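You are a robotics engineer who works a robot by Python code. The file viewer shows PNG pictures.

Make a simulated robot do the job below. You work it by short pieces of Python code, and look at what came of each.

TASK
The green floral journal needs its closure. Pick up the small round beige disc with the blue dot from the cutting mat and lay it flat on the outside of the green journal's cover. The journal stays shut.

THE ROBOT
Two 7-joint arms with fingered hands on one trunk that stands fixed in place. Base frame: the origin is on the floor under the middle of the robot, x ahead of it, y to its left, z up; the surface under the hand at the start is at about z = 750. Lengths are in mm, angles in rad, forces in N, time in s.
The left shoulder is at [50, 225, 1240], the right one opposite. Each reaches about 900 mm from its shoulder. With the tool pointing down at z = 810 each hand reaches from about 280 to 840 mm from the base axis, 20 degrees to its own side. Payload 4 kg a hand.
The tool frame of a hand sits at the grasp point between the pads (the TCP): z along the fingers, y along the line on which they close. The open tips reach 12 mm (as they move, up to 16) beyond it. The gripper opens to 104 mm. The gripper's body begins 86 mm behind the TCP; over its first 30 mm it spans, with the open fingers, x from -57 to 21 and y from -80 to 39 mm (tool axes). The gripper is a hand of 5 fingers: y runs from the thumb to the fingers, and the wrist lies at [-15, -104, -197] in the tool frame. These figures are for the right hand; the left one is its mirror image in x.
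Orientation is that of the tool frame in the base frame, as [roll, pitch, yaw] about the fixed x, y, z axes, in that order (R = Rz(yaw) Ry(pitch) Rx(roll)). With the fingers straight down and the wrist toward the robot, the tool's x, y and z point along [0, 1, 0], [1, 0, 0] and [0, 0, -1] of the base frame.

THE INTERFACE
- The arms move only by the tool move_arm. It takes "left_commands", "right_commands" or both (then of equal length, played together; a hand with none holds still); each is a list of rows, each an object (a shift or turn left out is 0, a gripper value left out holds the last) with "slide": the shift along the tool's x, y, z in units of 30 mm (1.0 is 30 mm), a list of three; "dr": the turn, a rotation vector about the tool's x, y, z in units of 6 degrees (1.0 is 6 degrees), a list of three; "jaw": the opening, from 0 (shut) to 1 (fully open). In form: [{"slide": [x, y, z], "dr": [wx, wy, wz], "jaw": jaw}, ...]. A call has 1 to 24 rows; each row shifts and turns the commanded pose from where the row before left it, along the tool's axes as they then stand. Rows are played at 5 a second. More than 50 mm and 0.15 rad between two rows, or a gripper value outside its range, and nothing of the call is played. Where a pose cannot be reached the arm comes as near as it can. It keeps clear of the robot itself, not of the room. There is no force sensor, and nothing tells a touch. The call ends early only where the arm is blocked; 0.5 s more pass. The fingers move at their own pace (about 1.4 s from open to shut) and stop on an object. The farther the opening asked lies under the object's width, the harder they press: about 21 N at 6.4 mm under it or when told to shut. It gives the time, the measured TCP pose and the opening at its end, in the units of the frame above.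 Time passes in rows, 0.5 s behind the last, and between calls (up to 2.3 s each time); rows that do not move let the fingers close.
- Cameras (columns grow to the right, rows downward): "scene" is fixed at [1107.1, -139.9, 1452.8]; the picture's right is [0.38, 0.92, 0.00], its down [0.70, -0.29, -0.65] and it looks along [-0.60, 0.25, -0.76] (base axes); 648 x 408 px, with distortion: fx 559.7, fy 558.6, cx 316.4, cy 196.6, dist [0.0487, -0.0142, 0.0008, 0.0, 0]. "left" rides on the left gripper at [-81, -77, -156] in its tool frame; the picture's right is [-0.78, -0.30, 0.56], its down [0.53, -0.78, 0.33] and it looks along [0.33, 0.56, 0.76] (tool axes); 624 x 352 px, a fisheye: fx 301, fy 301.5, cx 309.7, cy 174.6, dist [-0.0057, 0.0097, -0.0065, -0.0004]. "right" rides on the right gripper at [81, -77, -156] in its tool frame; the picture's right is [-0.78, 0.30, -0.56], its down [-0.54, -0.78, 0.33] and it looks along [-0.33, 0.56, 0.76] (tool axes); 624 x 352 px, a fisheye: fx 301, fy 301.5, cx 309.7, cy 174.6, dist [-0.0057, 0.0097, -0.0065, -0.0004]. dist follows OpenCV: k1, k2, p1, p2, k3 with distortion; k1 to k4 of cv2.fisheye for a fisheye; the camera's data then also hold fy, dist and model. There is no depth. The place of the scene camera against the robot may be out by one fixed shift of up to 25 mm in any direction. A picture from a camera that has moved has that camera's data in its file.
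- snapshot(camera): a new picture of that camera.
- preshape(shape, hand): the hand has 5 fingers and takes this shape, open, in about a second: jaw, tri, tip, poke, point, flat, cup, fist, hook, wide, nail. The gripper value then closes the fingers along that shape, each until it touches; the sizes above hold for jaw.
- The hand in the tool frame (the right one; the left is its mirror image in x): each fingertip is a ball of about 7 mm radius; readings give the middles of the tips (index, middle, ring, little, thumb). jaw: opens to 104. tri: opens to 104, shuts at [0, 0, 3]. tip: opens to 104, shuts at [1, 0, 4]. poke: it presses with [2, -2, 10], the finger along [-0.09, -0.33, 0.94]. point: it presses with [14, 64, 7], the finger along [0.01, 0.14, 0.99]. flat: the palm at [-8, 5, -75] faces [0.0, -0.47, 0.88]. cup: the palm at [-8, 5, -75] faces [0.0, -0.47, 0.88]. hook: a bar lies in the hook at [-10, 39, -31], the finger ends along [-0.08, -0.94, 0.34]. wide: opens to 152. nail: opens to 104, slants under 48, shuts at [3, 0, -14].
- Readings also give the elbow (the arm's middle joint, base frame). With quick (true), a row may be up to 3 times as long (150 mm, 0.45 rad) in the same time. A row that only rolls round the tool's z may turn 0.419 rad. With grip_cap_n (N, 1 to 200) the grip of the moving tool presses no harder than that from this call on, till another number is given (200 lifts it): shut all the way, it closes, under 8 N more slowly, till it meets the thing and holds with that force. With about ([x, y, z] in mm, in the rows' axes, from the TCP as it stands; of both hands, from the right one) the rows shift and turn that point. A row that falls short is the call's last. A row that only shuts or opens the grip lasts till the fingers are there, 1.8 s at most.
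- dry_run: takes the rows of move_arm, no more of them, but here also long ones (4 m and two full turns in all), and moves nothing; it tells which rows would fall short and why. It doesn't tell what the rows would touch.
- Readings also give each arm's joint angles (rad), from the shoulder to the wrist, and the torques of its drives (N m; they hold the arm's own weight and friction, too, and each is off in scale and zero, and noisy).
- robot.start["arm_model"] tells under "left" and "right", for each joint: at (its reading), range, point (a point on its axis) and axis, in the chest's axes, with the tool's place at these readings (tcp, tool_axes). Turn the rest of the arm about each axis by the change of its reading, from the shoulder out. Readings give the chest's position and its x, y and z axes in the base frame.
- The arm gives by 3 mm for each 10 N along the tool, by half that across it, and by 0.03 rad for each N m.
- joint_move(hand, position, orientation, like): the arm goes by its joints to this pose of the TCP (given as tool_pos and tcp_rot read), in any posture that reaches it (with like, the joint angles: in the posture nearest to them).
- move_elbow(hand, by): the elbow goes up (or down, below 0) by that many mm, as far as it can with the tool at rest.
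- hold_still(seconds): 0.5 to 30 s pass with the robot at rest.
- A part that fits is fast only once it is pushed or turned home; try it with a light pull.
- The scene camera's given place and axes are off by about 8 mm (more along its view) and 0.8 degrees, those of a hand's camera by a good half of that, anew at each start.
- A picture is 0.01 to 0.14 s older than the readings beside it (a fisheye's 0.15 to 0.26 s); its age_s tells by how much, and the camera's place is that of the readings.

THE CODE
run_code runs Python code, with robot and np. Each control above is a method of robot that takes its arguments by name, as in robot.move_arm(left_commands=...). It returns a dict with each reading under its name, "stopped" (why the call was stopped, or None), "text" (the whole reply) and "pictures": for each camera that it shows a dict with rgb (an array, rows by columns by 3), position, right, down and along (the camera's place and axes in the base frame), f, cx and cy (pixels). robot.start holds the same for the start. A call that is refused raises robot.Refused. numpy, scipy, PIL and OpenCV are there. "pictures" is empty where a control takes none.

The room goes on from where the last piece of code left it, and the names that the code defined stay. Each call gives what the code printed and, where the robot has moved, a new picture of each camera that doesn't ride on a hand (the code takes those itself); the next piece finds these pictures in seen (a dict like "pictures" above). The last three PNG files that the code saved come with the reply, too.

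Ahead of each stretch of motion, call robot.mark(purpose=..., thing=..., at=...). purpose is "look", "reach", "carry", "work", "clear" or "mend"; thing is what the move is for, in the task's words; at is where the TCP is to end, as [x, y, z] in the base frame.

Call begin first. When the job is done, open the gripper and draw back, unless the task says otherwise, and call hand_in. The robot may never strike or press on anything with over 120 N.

Request:
begin()

```text
The code runs in /workdir/runs/start0.
clock: 0.0
left_tool_pos: [577.0, 224.7, 1029.0]
left_tcp_rot: [3.141, 0.0, 1.64]
left_opening: 103.7
left_shape: jaw
left_fingertips: [[-6.2, 57.7, 2.8], [10.8, 58.6, 4.7], [28.0, 59.9, 0.5], [42.8, 57.5, -19.1], [0.2, -58.5, 2.2]]
left_joint angles: [0.859, 0.705, -0.663, 1.922, 0.651, -1.646, 0.78]
left_joint torques: [15.78, 3.27, 6.84, 2.57, -0.53, 0.54, -0.05]
left_elbow: [267.8, 443.2, 1072.9]
right_tool_pos: [614.5, -176.1, 1006.0]
right_tcp_rot: [-3.14, 0.001, 1.641]
right_opening: 103.8
right_shape: jaw
right_fingertips: [[6.6, 58.0, 3.7], [-11.6, 58.8, 3.7], [-28.4, 59.1, 0.7], [-43.4, 57.7, -19.1], [0.5, -59.0, 0.5]]
right_joint angles: [0.82, 0.494, -0.595, 1.763, 0.541, -1.597, 0.559]
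right_joint torques: [16.87, 4.91, 5.15, 4.82, -0.35, 0.8, 0.18]
right_elbow: [293.5, -380.9, 1038.7]
chest position: [-0.4, 1.0, 1240.0]
chest axes: [[1.0, 0.0, 0.0], [0.0, 1.0, 0.0], [0.0, 0.0, 1.0]]
at 0 s; pictures: scene
```

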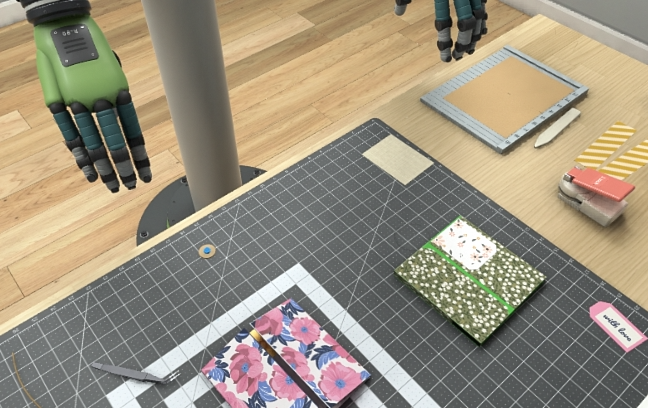

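```python
from PIL import Image
import cv2
print(robot.start.keys())
P={}
for c in ['scene','left','right']:
    r=robot.snapshot(camera=c)
    p=r['pictures'][c]
    P[c]=p
    print(c,{k:v for k,v in p.items() if k!='rgb'})
    im=Image.fromarray(p['rgb']); im=im.resize((im.width*2,im.height*2),Image.LANCZOS); im.save(f'{c}0.png')
print(robot.start['arm_model'])
```

```text
dict_keys(['stopped', 'text', 'clock', 'left_tool_pos', 'left_tcp_rot', 'left_opening', 'left_shape', 'left_fingertips', 'left_joint angles', 'left_joint torques', 'left_elbow', 'right_tool_pos', 'right_tcp_rot', 'right_opening', 'right_shape', 'right_fingertips', 'right_joint angles', 'right_joint torques', 'right_elbow', 'chest position', 'chest axes', 'pictures', 'arm_model'])
scene {'position': array([1107.1, -139.9, 1452.8]), 'right': array([0.3849, 0.9229, 0.    ]), 'down': array([ 0.6993, -0.2917, -0.6526]), 'along': array([-0.6023,  0.2512, -0.7577]), 'f': 559.7, 'cx': 316.4, 'cy': 196.6, 'fy': 558.6, 'dist': array([ 0.0487, -0.0142,  0.0008,  0.    ,  0.    ]), 'model': 'radial', 'age_s': 0.075}
left {'position': array([ 506.1,  139.6, 1184.7]), 'right': array([-0.2418, -0.7949, -0.5565]), 'down': array([-0.8124,  0.4795, -0.3319]), 'along': array([ 0.5306,  0.3718, -0.7617]), 'f': 301.0, 'cx': 309.7, 'cy': 174.6, 'fy': 301.5, 'dist': array([-0.0057,  0.0097, -0.0065, -0.0004]), 'model': 'fisheye', 'age_s': 0.25}
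right {'position': array([ 531.9,  -99.6, 1163. ]), 'right': array([ 0.3497, -0.7531,  0.5573]), 'down': array([-0.7368, -0.5885, -0.333 ]), 'along': array([ 0.5787, -0.2942, -0.7607]), 'f': 301.0, 'cx': 309.7, 'cy': 174.6, 'fy': 301.5, 'dist': array([-0.0057,  0.0097, -0.0065, -0.0004]), 'model': 'fisheye', 'age_s': 0.244}
{'left': {'at': [0.85905, 0.70564, -0.66305, 1.92143, 0.65136, -1.64532, 0.77964], 'range': [[-1.15192, 2.96706], [-0.40143, 2.56563], [-2.56563, 2.56563], [0.03491, 2.51327], [-2.86234, 2.86234], [-2.00713, 2.00713], [-3.00197, 3.00197]], 'point': [[50.0, 155.0, 0.0], [50.0, 225.0, 0.0], [110.5, 293.1, -52.2], [268.1, 442.6, -167.3], [344.6, 381.6, -123.0], [472.4, 232.9, -13.8], [505.4, 235.2, -57.8]], 'axis': [[0.0, -1.0, 0.0], [0.6532, 0.0, 0.7572], [-0.5764, -0.6485, 0.4972], [-0.0151, -0.5999, -0.7999], [-0.5694, 0.6628, -0.4863], [-0.5103, -0.7488, -0.423], [-0.6003, -0.0421, 0.7987]], 'slides': [False, False, False, False, False, False, False], 'tcp': [577.6, 225.2, -211.1], 'tool_axes': [[-0.07, 0.9975, -0.0001], [0.9975, 0.07, 0.0], [0.0, -0.0001, -1.0]]}, 'right': {'at': [0.81996, 0.4948, -0.59463, 1.76348, 0.54158, -1.59733, 0.55868], 'range': [[-1.15192, 2.96706], [-0.40143, 2.56563], [-2.56563, 2.56563], [0.03491, 2.51327], [-2.86234, 2.86234], [-2.00713, 2.00713], [-3.00197, 3.00197]], 'point': [[50.0, -155.0, 0.0], [50.0, -225.0, 0.0], [117.6, -274.9, -63.0], [290.4, -381.3, -201.7], [371.7, -328.1, -155.7], [511.3, -199.1, -36.5], [544.3, -196.8, -80.4]], 'axis': [[0.0, -1.0, 0.0], [-0.6822, 0.0, -0.7311], [0.6435, -0.4748, -0.6004], [0.0946, -0.7291, 0.6779], [0.6223, 0.5748, 0.5314], [0.4816, -0.8163, 0.319], [0.6004, 0.0421, -0.7986]], 'slides': [False, False, False, False, False, False, False], 'tcp': [614.5, -176.8, -233.7], 'tool_axes':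 [[-0.07, 0.9975, 0.0], [0.9975, 0.07, 0.0], [0.0, 0.0, -1.0]]}}
at 0 s; pictures: scene0.png, left0.png, right0.png
```

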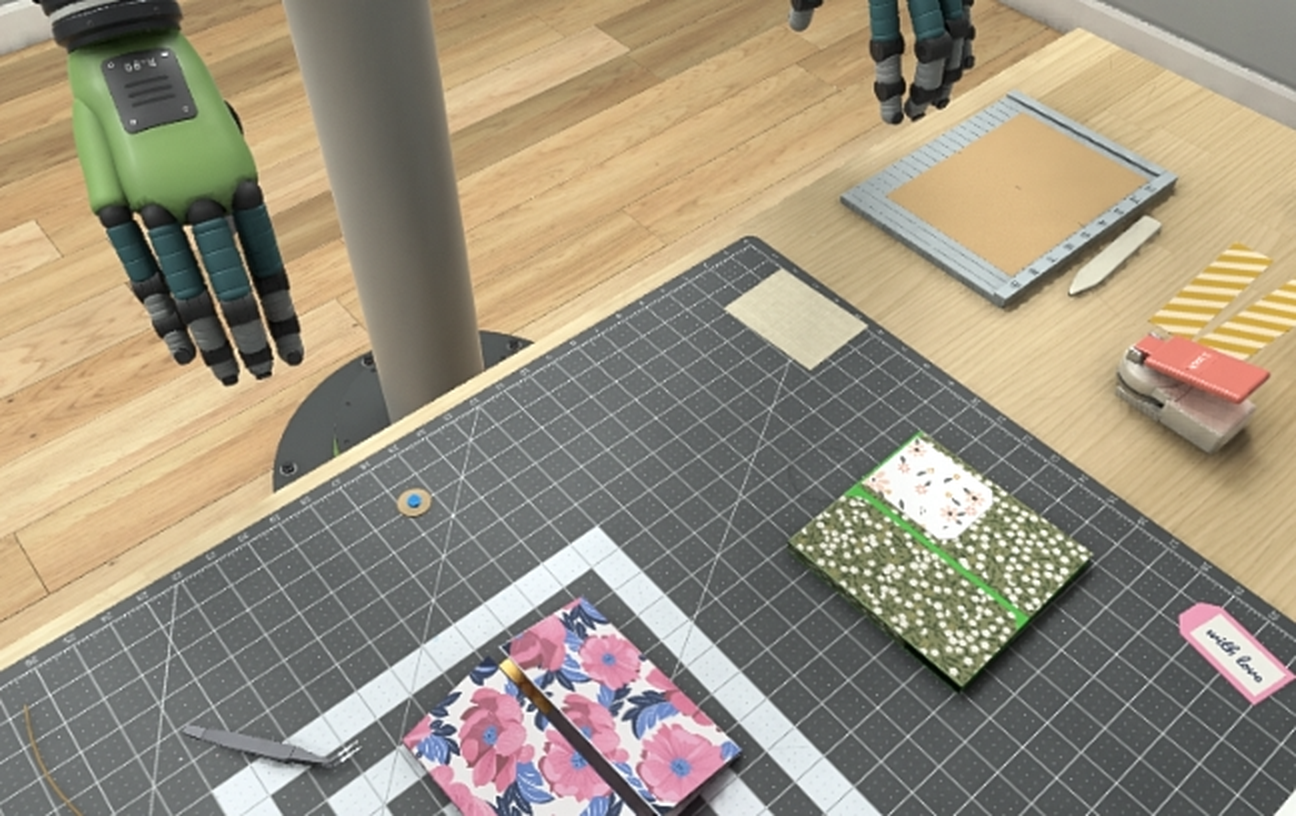

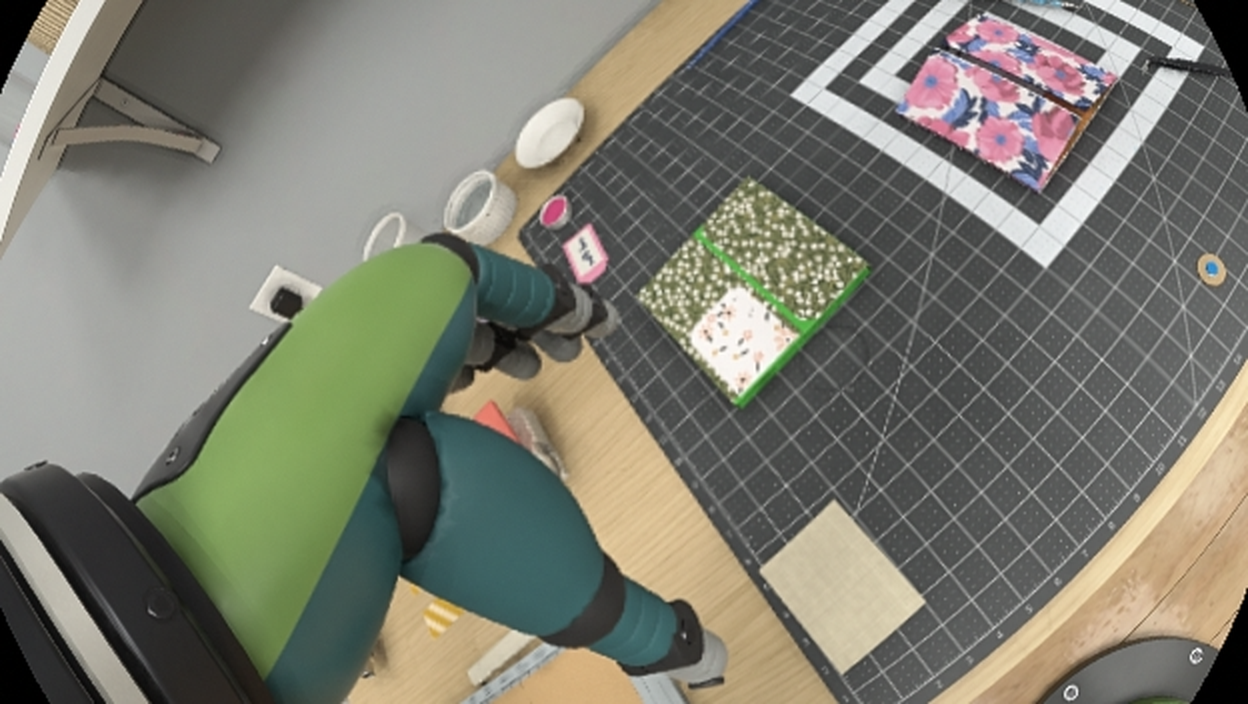

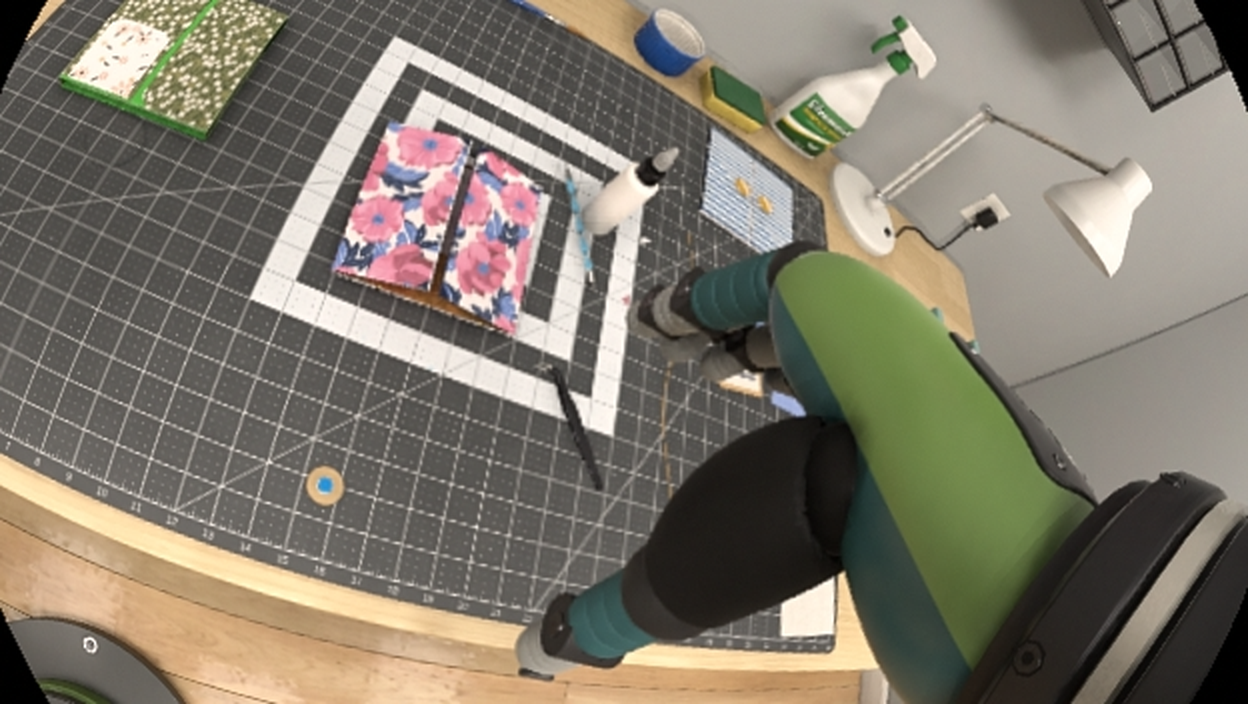

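```python
def ray(p,u,v):
    K=np.array([[p['f'],0,p['cx']],[0,p['fy'],p['cy']],[0,0,1.]])
    pts=np.array([[[u,v]]],float)
    if p['model']=='fisheye':
        x=cv2.fisheye.undistortPoints(pts,K,np.array(p['dist']).reshape(4,1))[0,0]
    else:
        x=cv2.undistortPoints(pts,K,np.array(p['dist']))[0,0]
    d=x[0]*np.array(p['right'])+x[1]*np.array(p['down'])+np.array(p['along'])
    return np.array(p['position'],float),d/np.linalg.norm(d)
def onz(p,u,v,z):
    o,d=ray(p,u,v); return o+d*(z-o[2])/d[2]
def proj(p,X):
    X=np.atleast_2d(X).astype(float)-p['position']
    c=np.stack([X@p['right'],X@p['down'],X@p['along']],1)
    K=np.array([[p['f'],0,p['cx']],[0,p['fy'],p['cy']],[0,0,1.]])
    if p['model']=='fisheye':
        r=cv2.fisheye.projectPoints(c.reshape(-1,1,3),np.zeros(3),np.zeros(3),K,np.array(p['dist']).reshape(4,1))[0]
    else:
        r=cv2.projectPoints(c,np.zeros(3),np.zeros(3),K,np.array(p['dist']))[0]
    return r.reshape(-1,2)
def tri(rays):
    A=np.zeros((3,3));b=np.zeros(3)
    for o,d in rays:
        M=np.eye(3)-np.outer(d,d);A+=M;b+=M@o
    X=np.linalg.solve(A,b)
    return X,[np.linalg.norm(np.cross(X-o,d)) for o,d in rays]
def crop(p,u,v,w,h,s,name):
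    im=Image.fromarray(p['rgb']).crop((int(u-w),int(v-h),int(u+w),int(v+h))).resize((2*w*s,2*h*s),Image.BICUBIC); im.save(name)
    return im
def blue(p,u,v,r=8):
    a=p['rgb'].astype(float)[v-r:v+r+1,u-r:u+r+1]
    w=np.clip(a[...,2]-a[...,0]-50,0,None)
    ys,xs=np.mgrid[v-r:v+r+1,u-r:u+r+1]
    return (w*xs).sum()/w.sum(),(w*ys).sum()/w.sum()
D={'scene':blue(P['scene'],207,250),'left':blue(P['left'],605,134),'right':blue(P['right'],162,242)}
print(D)
rs={c:ray(P[c],*D[c]) for c in D}
print(tri(list(rs.values())))
print(tri([rs['left'],rs['right']]),tri([rs['scene'],rs['right']]),tri([rs['scene'],rs['left']]))
for c in D: print(c,onz(P[c],*D[c],753))
ims=[crop(P[c],*D[c],16,16,12,'t.png') for c in D]
Image.fromarray(np.hstack([np.array(i) for i in ims])).save('discs.png')
ims=[crop(P['scene'],470,280,90,80,4,'t.png'),crop(P['left'],377,146,90,80,4,'t.png')]
Image.fromarray(np.hstack([np.array(i) for i in ims])).save('j.png')
crop(P['right'],90,45,90,45,6,'t.png')
```

```text
{'scene': (np.float64(206.5623268698061), np.float64(249.8387811634349)), 'left': (np.float64(605.615333773959), np.float64(133.71249173826834)), 'right': (np.float64(162.2092944369064), np.float64(242.0597014925373))}
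(array([ 598.77818601, -108.43163309,  774.49130486]), [np.float64(4.508930038319084), np.float64(5.022186148974013), np.float64(3.013887987266358)])
(array([ 597.58214796, -110.086574  ,  776.72101753]), [np.float64(3.4009060017338455), np.float64(3.400906001734033)]) (array([ 601.54666208, -107.22334629,  775.09818311]), [np.float64(2.7214192054786954), np.float64(2.7214192054786954)]) (array([ 596.87555468, -107.72771661,  773.20724953]), [np.float64(4.414582445238205), np.float64(4.414582445238303)])
scene [ 585.32437897 -103.35969354  753.        ]
left [ 599.22928497 -124.44278179  753.        ]
right [ 605.27572434 -110.52436961  753.        ]
at 0 s; pictures: discs.png, j.png, t.png
```

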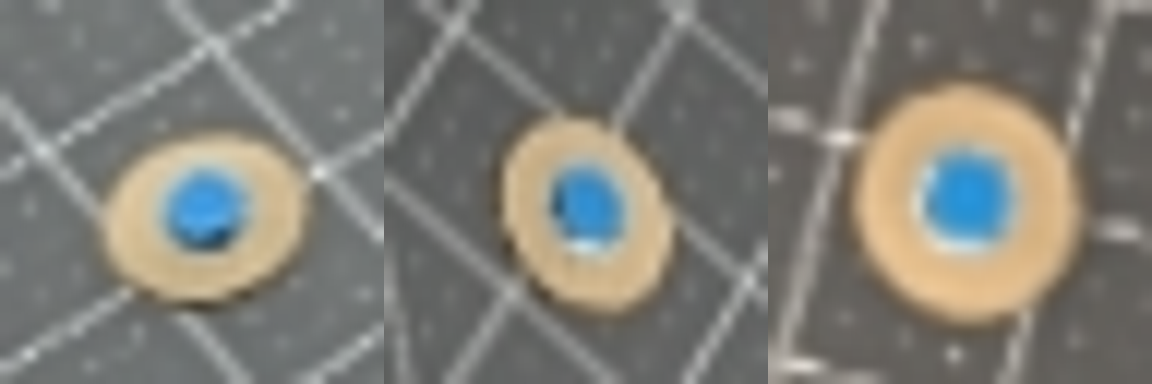

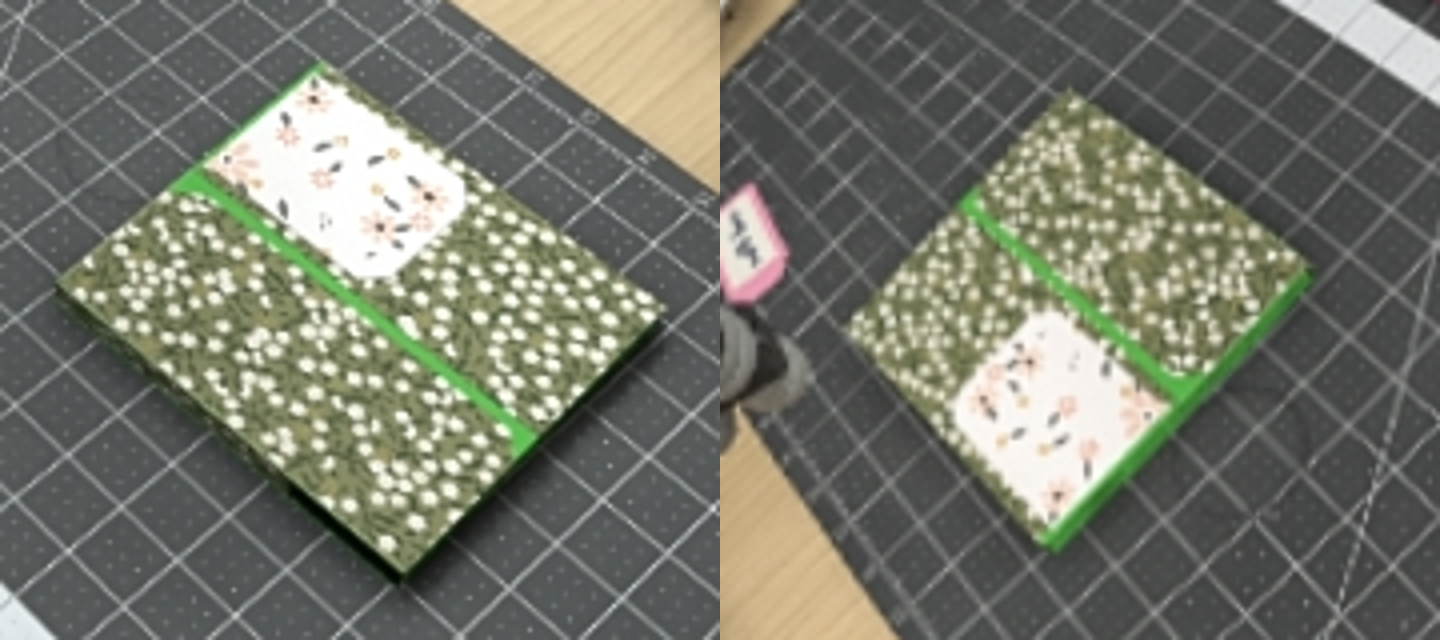

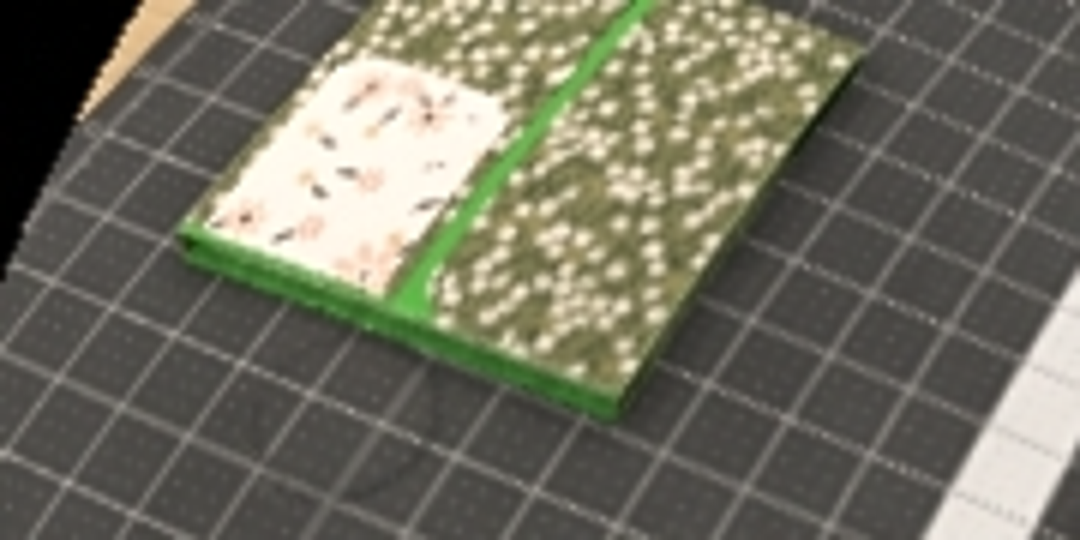

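```python
def rect(p,z,x0=480,x1=1050,y0=-380,y1=340,s=1.5):
    xs=np.arange(x1,x0,-1/s); ys=np.arange(y1,y0,-1/s)
    Y,X=np.meshgrid(ys,xs)
    W=np.stack([X.ravel(),Y.ravel(),np.full(X.size,z)],1)
    uv=proj(p,W).astype(np.float32)
    return cv2.remap(p['rgb'],uv[:,0].reshape(X.shape),uv[:,1].reshape(X.shape),cv2.INTER_CUBIC)
for c in P: Image.fromarray(rect(P[c],770)).save(f'r_{c}.png')
```

```text
at 0 s; pictures: r_scene.png, r_left.png, r_right.png
```

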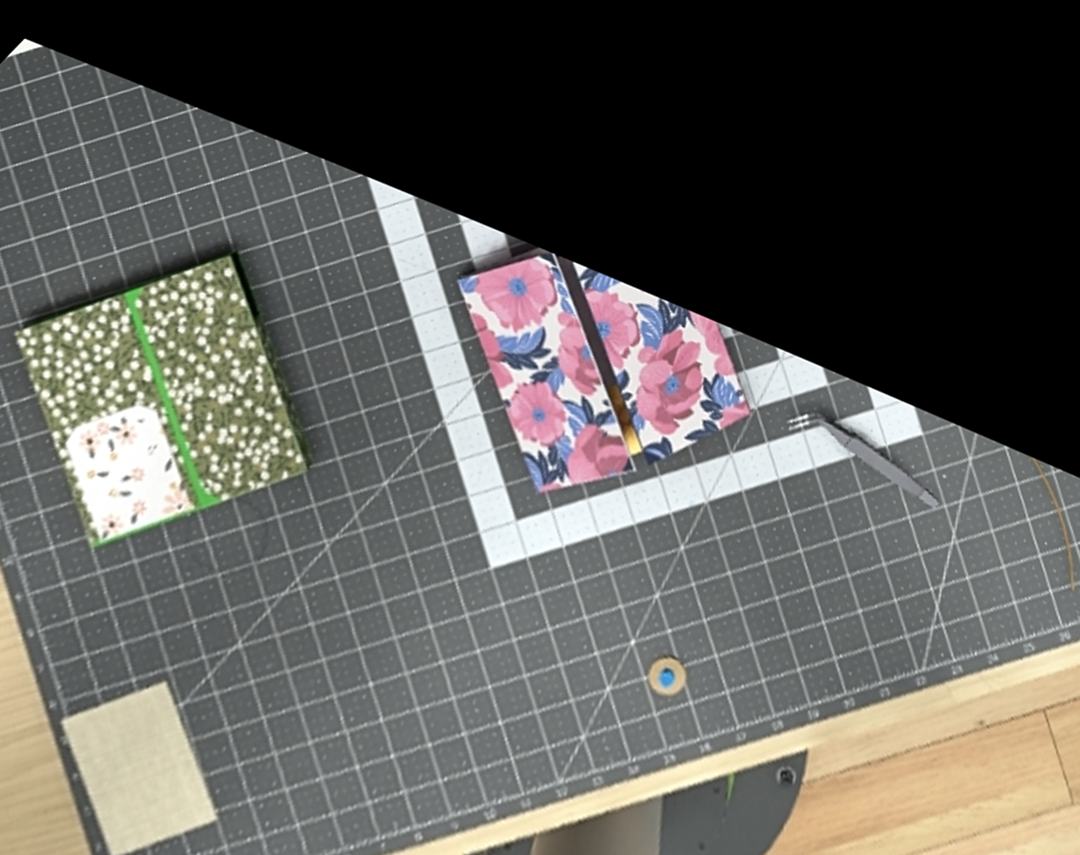

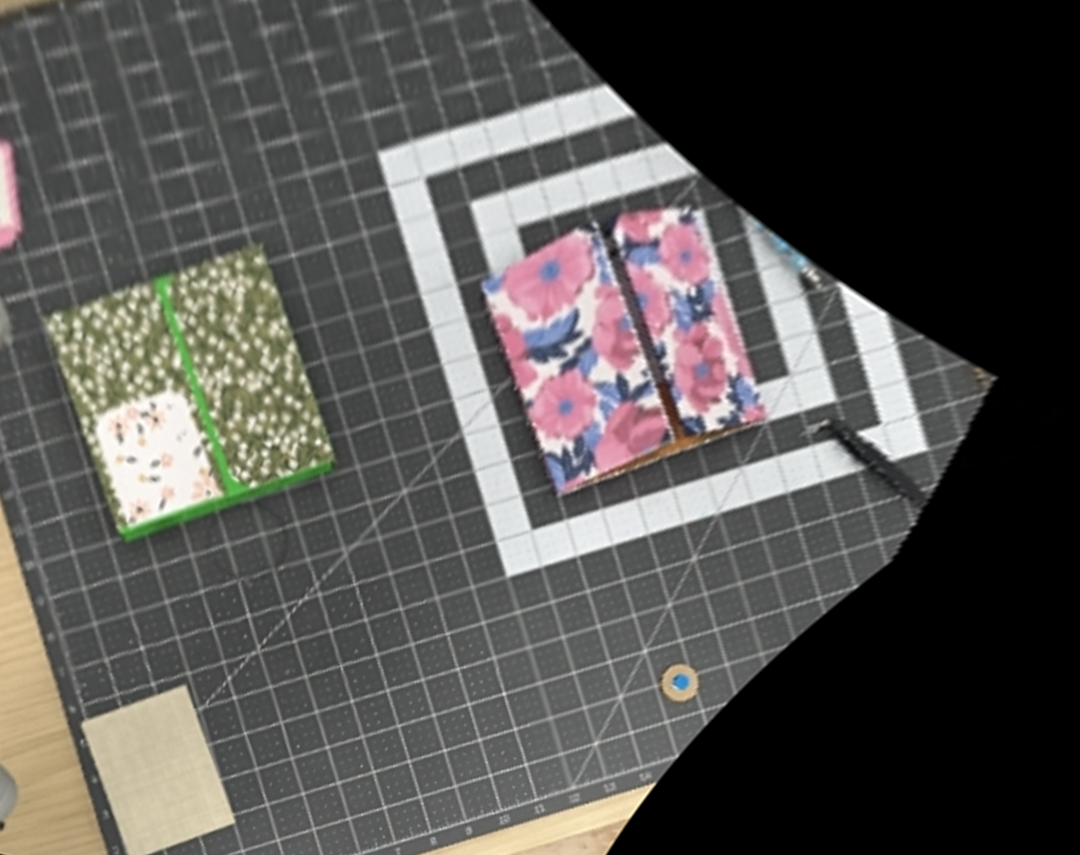

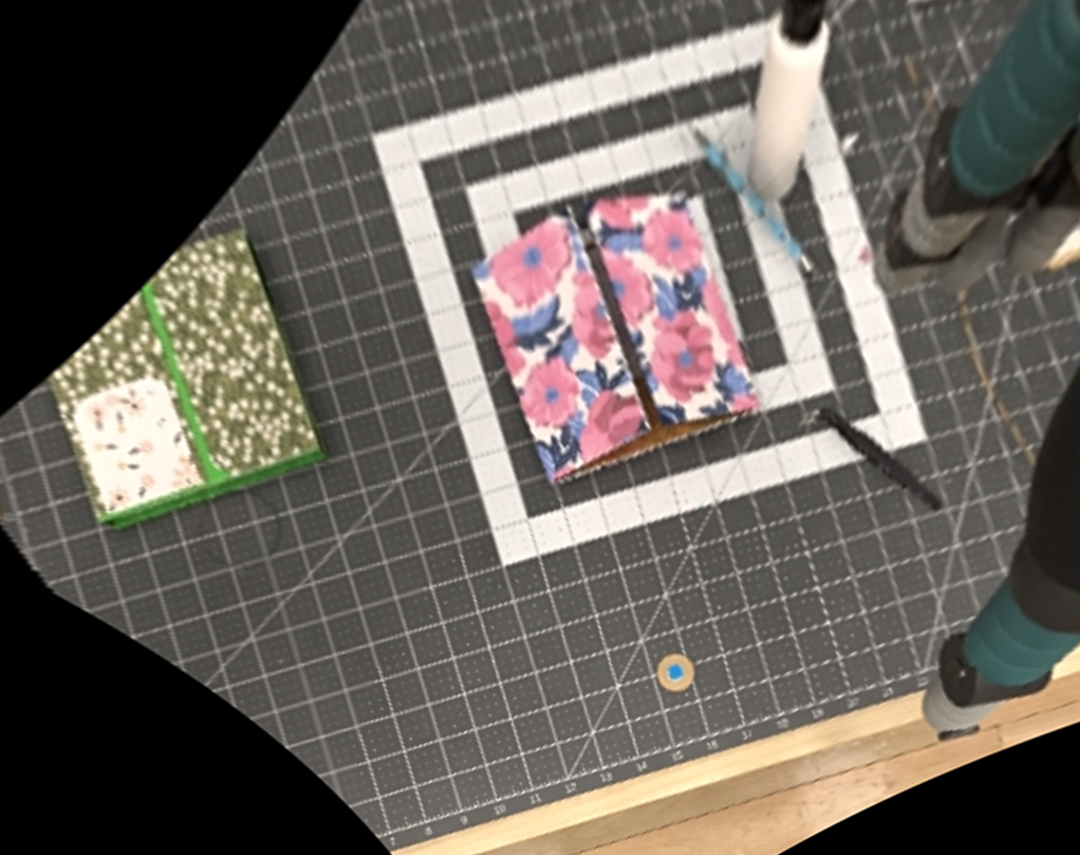

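```python
from scipy.spatial.transform import Rotation as Rot
from scipy.optimize import least_squares
from scipy.ndimage import map_coordinates, gaussian_filter
def r2w(u,v,z=770): return np.array([1050-v/1.5,340-u/1.5,z])
def camR(p): 
    M=np.stack([p['right'],p['down'],p['along']],1); U,_,Vt=np.linalg.svd(M); return U@Vt
def mk(p,R,t):
    q=dict(p); q['position']=np.array(t); q['right'],q['down'],q['along']=R[:,0],R[:,1],R[:,2]; return q
def fit_pose(p,G,uv,R0,t0):
    def f(x):
        q=mk(p,Rot.from_rotvec(x[:3]).as_matrix()@R0,t0+x[3:]); return (proj(q,G)-uv).ravel()
    s=least_squares(f,np.zeros(6),loss='soft_l1',f_scale=0.3,x_scale=[.01]*3+[5]*3)
    return mk(p,Rot.from_rotvec(s.x[:3]).as_matrix()@R0,t0+s.x[3:]),s.fun.reshape(-1,2)
S=25.4
# mat frame: origin = outer white corner, a along bottom (to -y), b away (+x), c up
def detect(q,irange=range(-11,18),jrange=range(-5,14),win=4.0):
    g=q['rgb'].astype(float).mean(2)
    h=10.; st=0.5
    o=np.arange(-h,h+1e-6,st); A,B=np.meshgrid(o,o)
    Gs=[];uvs=[]
    for i in irange:
        for j in jrange:
            c=np.array([i*S,j*S,0.])
            if (c-q['position'])@q['along']<20: continue
            W=c+np.stack([A.ravel(),B.ravel(),0*A.ravel()],1)
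            uv=proj(q,W)
            if uv[:,0].min()<2 or uv[:,1].min()<2 or uv[:,0].max()>g.shape[1]-3 or uv[:,1].max()>g.shape[0]-3: continue
            cc=proj(q,[c,c+[1,0,0],c+[0,1,0]]); J=(cc[1:]-cc[0]); 
            if np.linalg.svd(J)[1].min()<0.36: continue
            pt=map_coordinates(g,[uv[:,1],uv[:,0]],order=1).reshape(A.shape)
            col=q['rgb'][np.round(uv[:,1]).astype(int),np.round(uv[:,0]).astype(int)].astype(float)
            if (col.max(1)-col.min(1)).max()>30 or np.median(pt)>135 or np.median(pt)<45 or np.percentile(pt,5)<0.75*np.median(pt): continue
            res=[]
            for prof in (np.median(pt,0),np.median(pt,1)):
                pr=gaussian_filter(prof,1.0); base=np.median(pr)
                m=np.abs(o)<=win; k=np.argmax(np.where(m,pr,-1))
                if pr[k]-base<12 or abs(o[k])>=win: break
                if (pr-base)[np.abs(o-o[k])>5].max()>0.4*(pr[k]-base): break
                w=np.clip(pr-base-0.35*(pr[k]-base),0,None)*(np.abs(o-o[k])<4)
                res.append((w*o).sum()/w.sum())
            if len(res)<2: continue
            Gs.append(c); uvs.append(proj(q,c+[res[0],res[1],0])[0])
    return np.array(Gs),np.array(uvs)
init={'scene':[((491,567),(0,0)),((920,435),(12,0)),((370,180),(0,10.85)),((562,782),(0,-6))],
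'left':[((508,576),(0,0)),((929,449),(12,0)),((378,152),(0,12)),((573,787),(0,-6))],
'right':[((504,565),(0,0)),((927,440),(12,0)),((373,135),(0,12)),((568,779),(0,-6))]}
Q={};OBS={}
for c in P:
    p=P[c]
    Ws=np.array([r2w(*a) for a,b in init[c]]); G=np.array([[b[0]*S,b[1]*S,0] for a,b in init[c]])
    uv=proj(p,Ws)
    a=(Ws[1]-Ws[0]);a/=np.linalg.norm(a); Rm=np.stack([a,np.cross([0,0,1],a),[0,0,1]],1)
    R0=Rm.T@camR(p); t0=Rm.T@(p['position']-Ws[0])
    q,e=fit_pose(p,G,uv,R0,t0)
    for it in range(3):
        G,uv=detect(q)
        q,e=fit_pose(p,G,uv,camR(q),q['position'])
    print(c,len(G),np.median(np.linalg.norm(e,axis=1)),np.abs(e).max())
    Q[c]=q;OBS[c]=(G,uv)
    Rm=camR(p)@camR(q).T; tm=p['position']-Rm@q['position']
    print('  mat origin',tm.round(1),'euler',Rot.from_matrix(Rm).as_euler('xyz',degrees=True).round(2),'cam in mat',q['position'].round(1))
    print('  disc in mat',onz(q,*D[c],0).round(1),onz(q,*D[c],4).round(1))
    im=cv2.resize(p['rgb'],None,fx=2,fy=2)
    for u in uv: cv2.circle(im,(int(u[0]*2+1),int(u[1]*2+1)),2,(255,0,0),-1)
    Image.fromarray(im).save(f'g_{c}.png')
print(tri([ray(Q[c],*D[c]) for c in D]))
```

```text
scene 205 0.07005390145421153 0.24279796400890064
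  mat origin [666.1  14.7 761.6] euler [  0.18  -0.3  -72.56] cam in mat [283.3 376.5 688.6]
  disc in mat [  90.8 -106.4    0. ] [  91.9 -103.6    4. ]
left 153 0.1317172132602247 0.40430661563490844
  mat origin [670.5  -2.  757.6] euler [ 5.000e-02  5.600e-01 -7.304e+01] cam in mat [-187.6 -115.6  425.4]
  disc in mat [  94. -104.    0.] [  91.3 -104.1    4. ]
right 154 0.1151120961455673 0.4913728729029003
  mat origin [677.    7.7 759.3] euler [  0.46   0.62 -73.14] cam in mat [  56.2 -166.7  405.7]
  disc in mat [  92.  -103.6    0. ] [  91.6 -104.2    4. ]
(array([  91.72695693, -104.09939975,    3.30956687]), [np.float64(0.03052959275581594), np.float64(0.04343707949181988), np.float64(0.058017503955591285)])
at 0 s; pictures: g_scene.png, g_left.png, g_right.png
```

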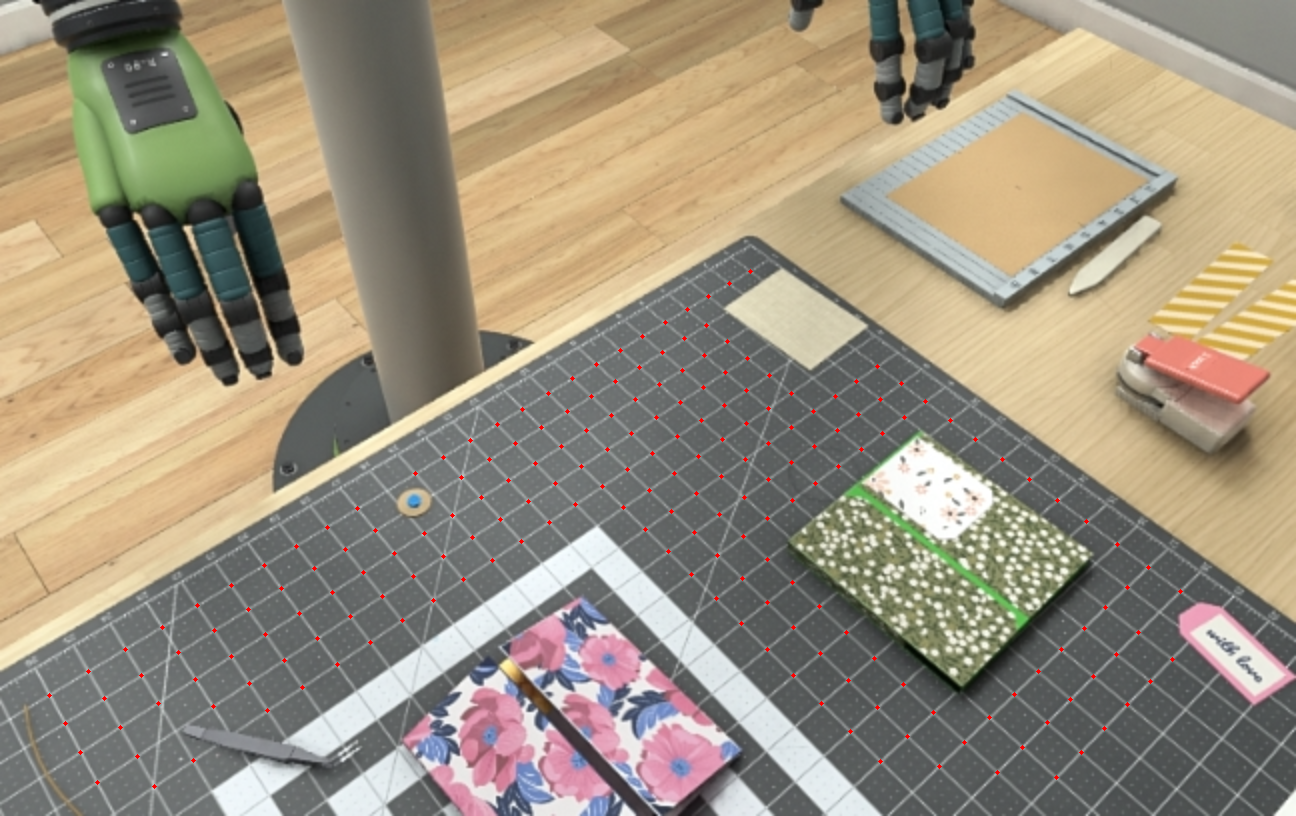

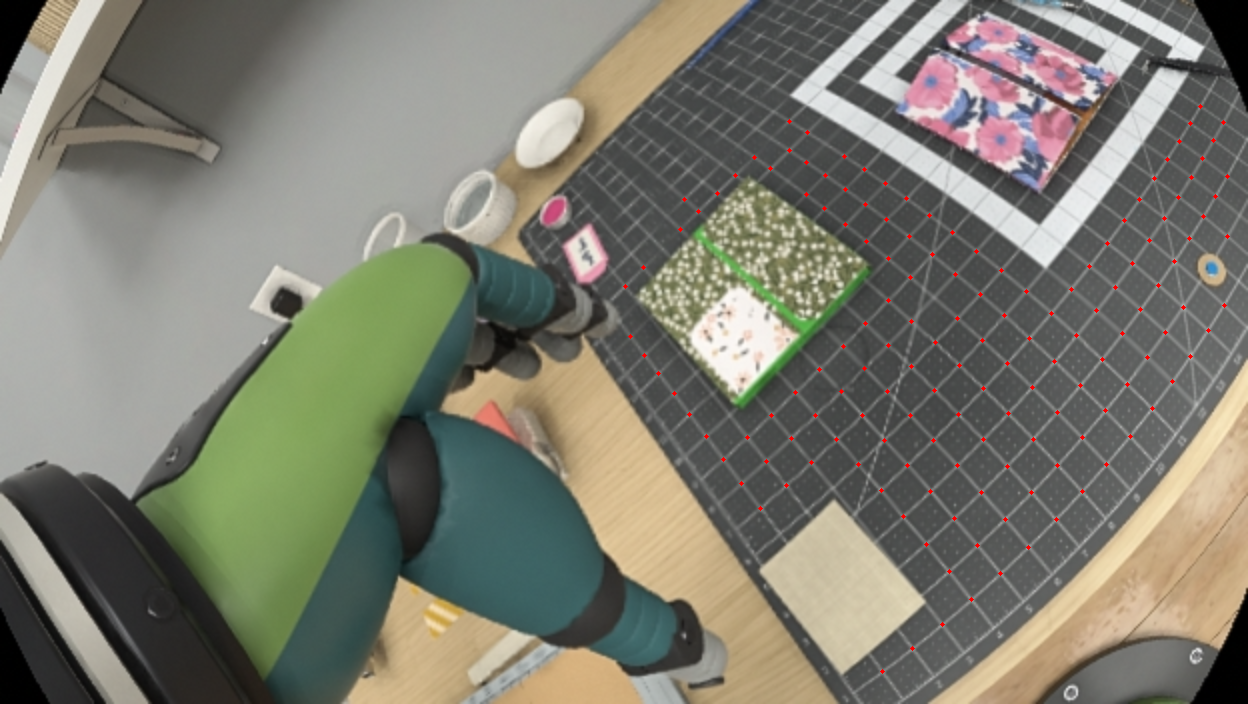

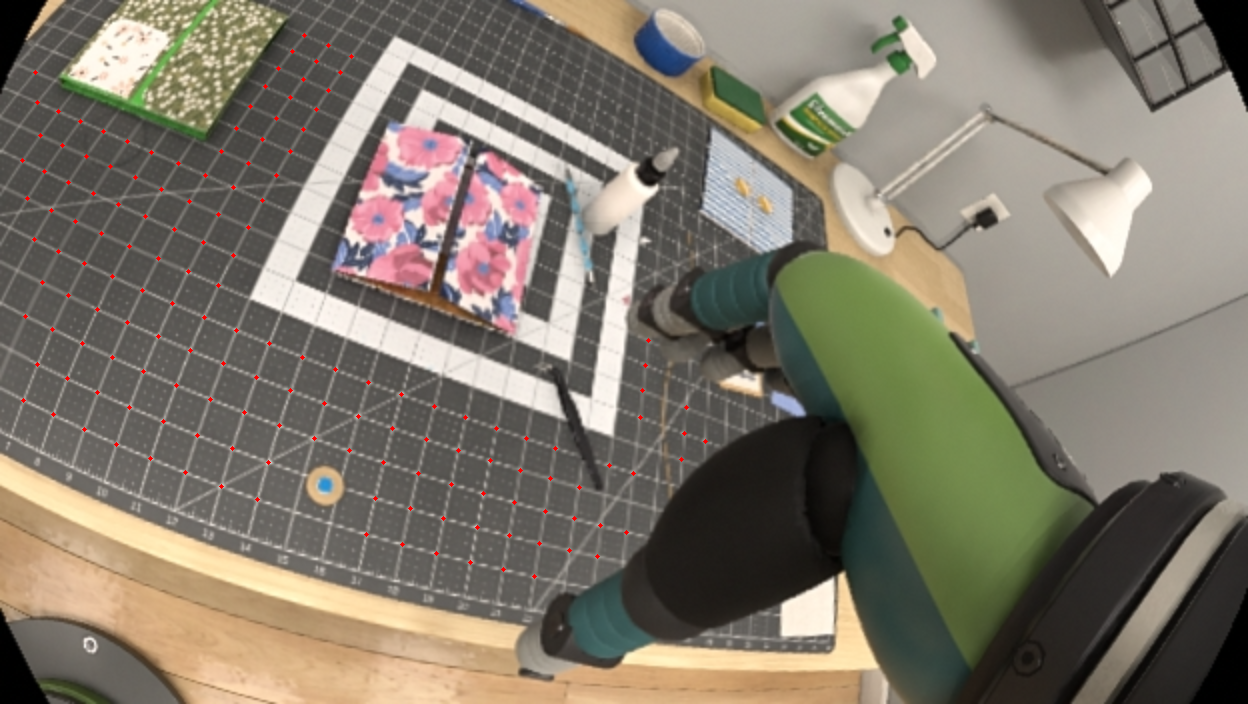

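```python
def rectm(q,z,a0,a1,b0,b1,s):
    A,B=np.meshgrid(np.arange(a0,a1,1/s),np.arange(b1,b0,-1/s))
    W=np.stack([A.ravel(),B.ravel(),np.full(A.size,z)],1)
    uv=proj(q,W).astype(np.float32)
    return cv2.remap(q['rgb'],uv[:,0].reshape(A.shape),uv[:,1].reshape(A.shape),cv2.INTER_CUBIC)
Image.fromarray(np.hstack([rectm(Q[c],1,72,112,-124,-84,10) for c in Q])).save('d.png')
# plane sweep on journal
def ncc(a,b):
    a=a.astype(float).mean(2);b=b.astype(float).mean(2);a=a-a.mean();b=b-b.mean();return (a*b).sum()/np.sqrt((a*a).sum()*(b*b).sum())
Image.fromarray(np.hstack([rectm(Q[c],8,-280,-80,70,270,2.5) for c in Q])).save('j.png')
for a in (-235,-205,-160,-135,-120):
    row=[]
    for b in (115,140,165,190,215):
        zs=np.arange(0,20,0.25)
        sc=[ncc(rectm(Q['scene'],z,a-11,a+11,b-11,b+11,1),rectm(Q['left'],z,a-11,a+11,b-11,b+11,1)) for z in zs]
        row.append((float(zs[np.argmax(sc)]),round(float(max(sc)),2)))
    print(a,row)
# disc outline
for c in Q:
    im=rectm(Q[c],1,72,112,-124,-84,10).astype(float)
    m=((im[...,0]-im[...,2])>30).astype(np.uint8)
    cs,_=cv2.findContours(m,cv2.RETR_EXTERNAL,cv2.CHAIN_APPROX_NONE); k=max(cs,key=len)
    (x,y),(w,h),an=cv2.fitEllipse(k); print(c,72+x/10,-84-y/10,w/10,h/10)
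```

```text
-235 [(12.5, 0.98), (12.5, 0.98), (12.25, 0.94), (11.75, 0.91), (12.0, 0.89)]
-205 [(12.5, 0.96), (12.5, 0.94), (12.75, 0.92), (12.0, 0.93), (11.75, 0.91)]
-160 [(12.0, 0.95), (12.0, 0.94), (12.0, 0.92), (11.75, 0.92), (11.75, 0.9)]
-135 [(11.75, 0.95), (11.75, 0.96), (11.75, 0.94), (11.75, 0.94), (11.75, 0.9)]
-120 [(11.75, 0.95), (11.75, 0.95), (11.75, 0.94), (11.75, 0.93), (12.0, 0.9)]
scene 91.88837127685547 -104.30199890136718 25.299525451660156 25.506205749511718
left 92.02183380126954 -104.32211456298828 26.0343017578125 26.27082214355469
right 91.78433074951172 -104.19618682861328 27.247396850585936 27.47615966796875
at 0 s; pictures: d.png, j.png
```

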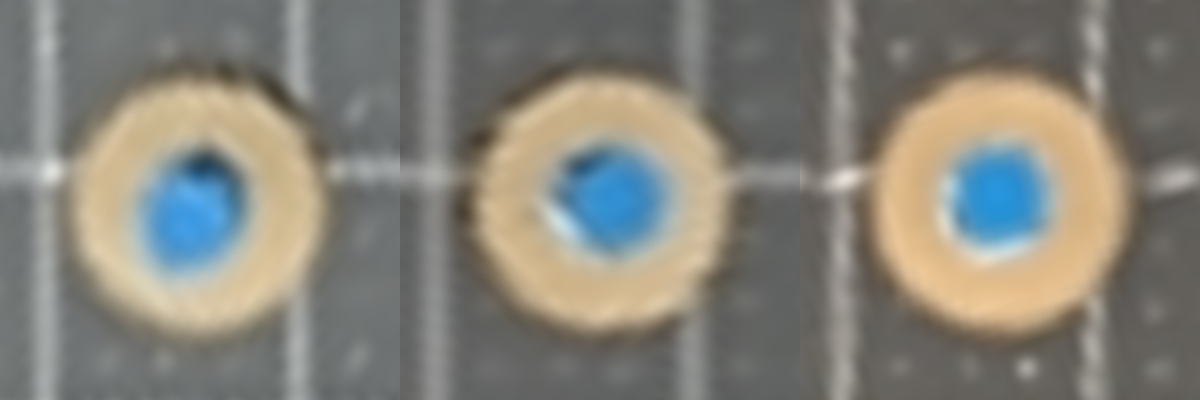

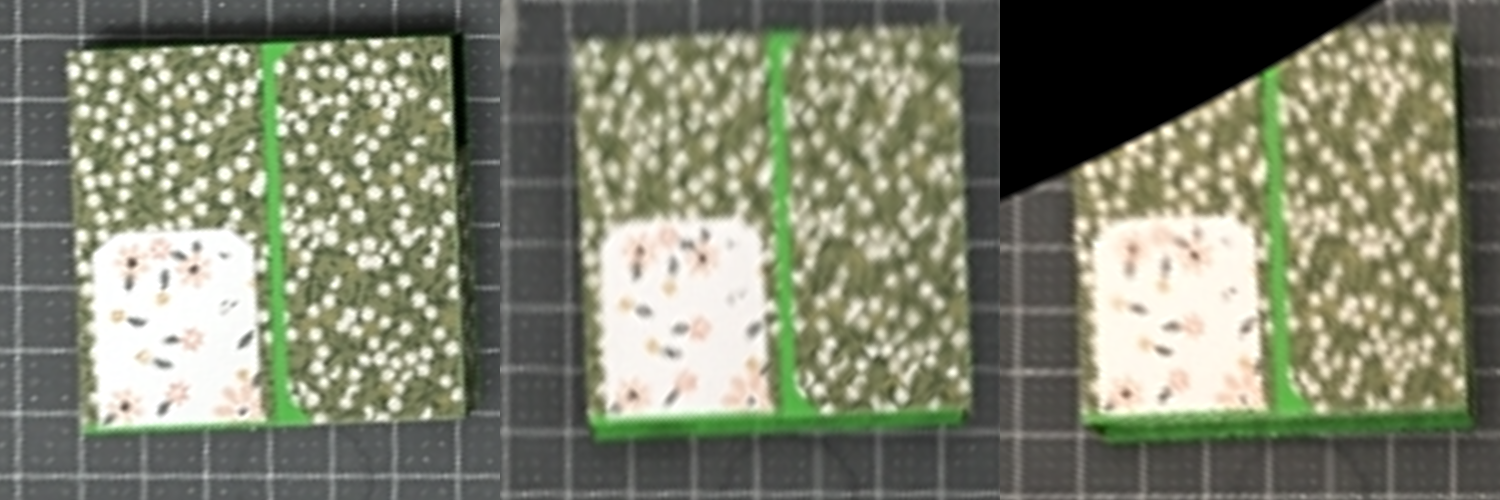

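```python
def RR(rpy): return Rot.from_euler('xyz',rpy).as_matrix()
def down(yaw_deg): return RR([np.pi,0,np.radians(yaw_deg)])
def rows_for(p0,R0,poses,jaws=None):
    rows=[];p,R=np.array(p0,float),R0
    for k,(p1,R1) in enumerate(poses):
        r={'slide':(R.T@(np.array(p1)-p)/30).tolist(),'dr':(Rot.from_matrix(R.T@R1).as_rotvec()/np.radians(6)).tolist()}
        if jaws is not None and jaws[k] is not None: r['jaw']=float(jaws[k])
        rows.append(r);p,R=np.array(p1,float),R1
    return rows
st=robot.start
p0=np.array(st['left_tool_pos']);R0=RR(st['left_tcp_rot'])
def m2b(X,o=(672,4,760),yaw=-73.0,s=0.995): return np.array(o)+s*Rot.from_euler('z',yaw,degrees=True).apply(X)
print(m2b([91.8,-104.2,0]),[m2b([-133,b,12]).round() for b in (135,150,178)])
d=m2b([91.8,-104.2,0])
for b in (135,150,165,178):
    j=m2b([-133,b,12])
    poses=[(d+[0,0,60],down(62)),(d+[0,0,-5],down(62)),(d+[0,0,50],down(62)),(j+[0,0,40],down(95)),(j+[0,0,-5],down(95))]
    r=robot.dry_run(left_commands=rows_for(p0,R0,poses))
    print(b,r['text'])
```

```text
[ 599.55680309 -113.66263869  760.        ] [array([762., 170., 772.]), array([776., 174., 772.]), array([803., 182., 772.])]
135 every row is in reach
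left fingertips at the last pose, as now bent (base frame): [[821.0, 170.0, 764.0], [820.0, 187.0, 763.0], [820.0, 204.0, 767.0], [815.0, 218.0, 786.0], [704.0, 165.0, 765.0]]
150 every row is in reach
left fingertips at the last pose, as now bent (base frame): [[835.0, 174.0, 764.0], [834.0, 191.0, 763.0], [834.0, 208.0, 767.0], [830.0, 223.0, 786.0], [718.0, 170.0, 765.0]]
165 left hand would fall short: row 5 (row 5: the arm is stretched; short by 32.0 mm and 0.0 rad; no clear posture reaches the last pose from here)
left fingertips at the last pose, as now bent (base frame): [[849.0, 178.0, 764.0], [849.0, 195.0, 763.0], [848.0, 212.0, 767.0], [844.0, 227.0, 786.0], [732.0, 174.0, 765.0]]
178 left hand would fall short: row 4, 5 (row 4: the arm is stretched; short by 14.0 mm and 0.017 rad; no clear posture reaches the last pose from here)
left fingertips at the last pose, as now bent (base frame): [[862.0, 182.0, 764.0], [861.0, 199.0, 763.0], [861.0, 216.0, 767.0], [856.0, 231.0, 786.0], [744.0, 178.0, 765.0]]
at 0 s; pictures: scene
```

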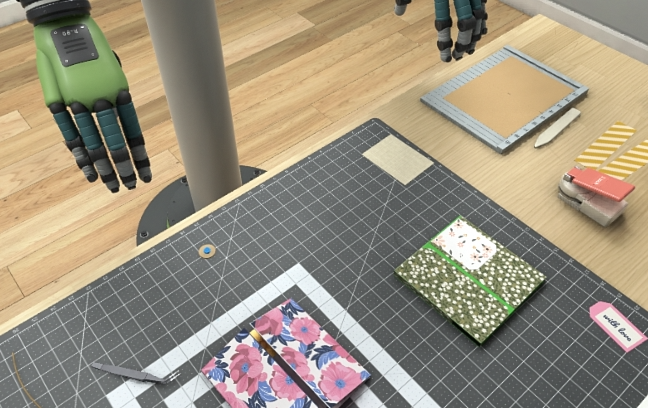

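```python
def show(r):
    print({k:r[k] for k in ['stopped','clock','left_tool_pos','left_tcp_rot','left_opening','left_fingertips','left_joint angles','left_joint torques','left_elbow']})
def ease(t): return t*t*(3-2*t)
def bez(pts,t):
    pts=[np.array(p,float) for p in pts]
    while len(pts)>1: pts=[(1-t)*a+t*b for a,b in zip(pts[:-1],pts[1:])]
    return pts[0]
def curve(ctrl,n):
    tt=np.linspace(0,1,400); X=np.array([bez(ctrl,t) for t in tt]); L=np.r_[0,np.cumsum(np.linalg.norm(np.diff(X,axis=0),axis=1))]
    s=ease(np.arange(1,n+1)/n)
    return [bez(ctrl,np.interp(x*L[-1],L,tt)) for x in s],s
def slerp(Ra,Rb,s): return Ra@Rot.from_rotvec(s*Rot.from_matrix(Ra.T@Rb).as_rotvec()).as_matrix()
CMD=[p0.copy(),R0.copy()]
H=np.array([600,-112,812.])
pts,s=curve([p0,[585,120,900],[598,-70,850],H],15)
poses=[(p,slerp(R0,down(62),x)) for p,x in zip(pts,s)]
jaws=[1+(36/104-1)*min(1,x*1.25) for x in s]
rows=rows_for(*CMD,poses,jaws)
print(max(np.linalg.norm(r['slide'])*30 for r in rows))
dr=robot.dry_run(left_commands=rows);print(dr['text'])
if 'every row is in reach' in dr['text']:
    robot.mark(purpose='reach',thing='small round beige disc with the blue dot',at=[600,-112,760])
    r=robot.preshape(shape='nail',hand='left');show(r)
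    r=robot.move_arm(left_commands=rows);show(r);CMD=[poses[-1][0].copy(),poses[-1][1].copy()]
    print(r['text'])
    P1={};RD1={}
    for c in ['scene','left','right']:
        rr=robot.snapshot(camera=c);p=rr['pictures'][c];P1[c]=p;RD1[c]=rr
        im=Image.fromarray(p['rgb']); im.resize((im.width*2,im.height*2),Image.LANCZOS).save(f'{c}1.png')
```

```text
40.39744330019236
every row is in reach
left fingertips at the last pose, as now bent (base frame): [[649.0, -144.0, 809.0], [658.0, -129.0, 808.0], [667.0, -115.0, 812.0], [671.0, -100.0, 831.0], [549.0, -84.0, 810.0]]
{'stopped': None, 'clock': 0.9, 'left_tool_pos': [577.0, 224.6, 1029.1], 'left_tcp_rot': [3.141, 0.0, 1.64], 'left_opening': 103.1, 'left_fingertips': [[-0.9, 58.5, 2.8], [9.0, -4.1, -41.6], [25.3, -8.4, -50.3], [36.6, -9.0, -54.8], [0.2, -58.5, 2.2]], 'left_joint angles': [0.859, 0.705, -0.663, 1.922, 0.651, -1.646, 0.78], 'left_joint torques': [15.73, 3.67, 6.33, 2.8, -0.5, 0.51, -0.13], 'left_elbow': [267.8, 443.2, 1072.9]}
{'stopped': None, 'clock': 4.4, 'left_tool_pos': [600.5, -111.4, 812.5], 'left_tcp_rot': [3.141, -0.003, 1.084], 'left_opening': 35.9, 'left_fingertips': [[-1.8, 25.0, -13.7], [8.9, -4.2, -47.6], [25.0, -7.3, -55.6], [37.0, -7.5, -61.8], [-2.1, -25.8, -14.9]], 'left_joint angles': [0.817, 0.007, -1.075, 1.176, 0.387, -1.051, 0.531], 'left_joint torques': [18.18, -4.7, 5.06, 5.77, -0.41, 0.48, 0.08], 'left_elbow': [312.2, 208.6, 1009.1]}
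clock: 4.4
left_tool_pos: [600.5, -111.4, 812.5]
left_tcp_rot: [3.141, -0.003, 1.084]
left_opening: 35.9
left_shape: nail
left_fingertips: [[-1.8, 25.0, -13.7], [8.9, -4.2, -47.6], [25.0, -7.3, -55.6], [37.0, -7.5, -61.8], [-2.1, -25.8, -14.9]]
left_joint angles: [0.817, 0.007, -1.075, 1.176, 0.387, -1.051, 0.531]
left_joint torques: [18.18, -4.7, 5.06, 5.77, -0.41, 0.48, 0.08]
left_elbow: [312.2, 208.6, 1009.1]
right_tool_pos: [614.6, -176.2, 1006.0]
right_tcp_rot: [-3.14, 0.001, 1.641]
right_opening: 103.8
right_shape: jaw
right_fingertips: [[6.6, 58.0, 3.7], [-11.6, 58.8, 3.7], [-28.4, 59.1, 0.7], [-43.4, 57.7, -19.1], [0.5, -59.0, 0.5]]
right_joint angles: [0.82, 0.494, -0.595, 1.763, 0.541, -1.597, 0.559]
right_joint torques: [16.32, 4.98, 5.14, 4.39, -0.32, 0.8, 0.14]
right_elbow: [293.5, -380.9, 1038.7]
left joints allow a turn about the tool's z of: [1.222, -0.873]
chest position: [-0.4, 0.9, 1240.0]
chest axes: [[1.0, 0.0, 0.0], [0.0, 1.0, 0.0001], [0.0, -0.0001, 1.0]]
at 4 s; pictures: scene, scene1.png, left1.png, right1.png
```

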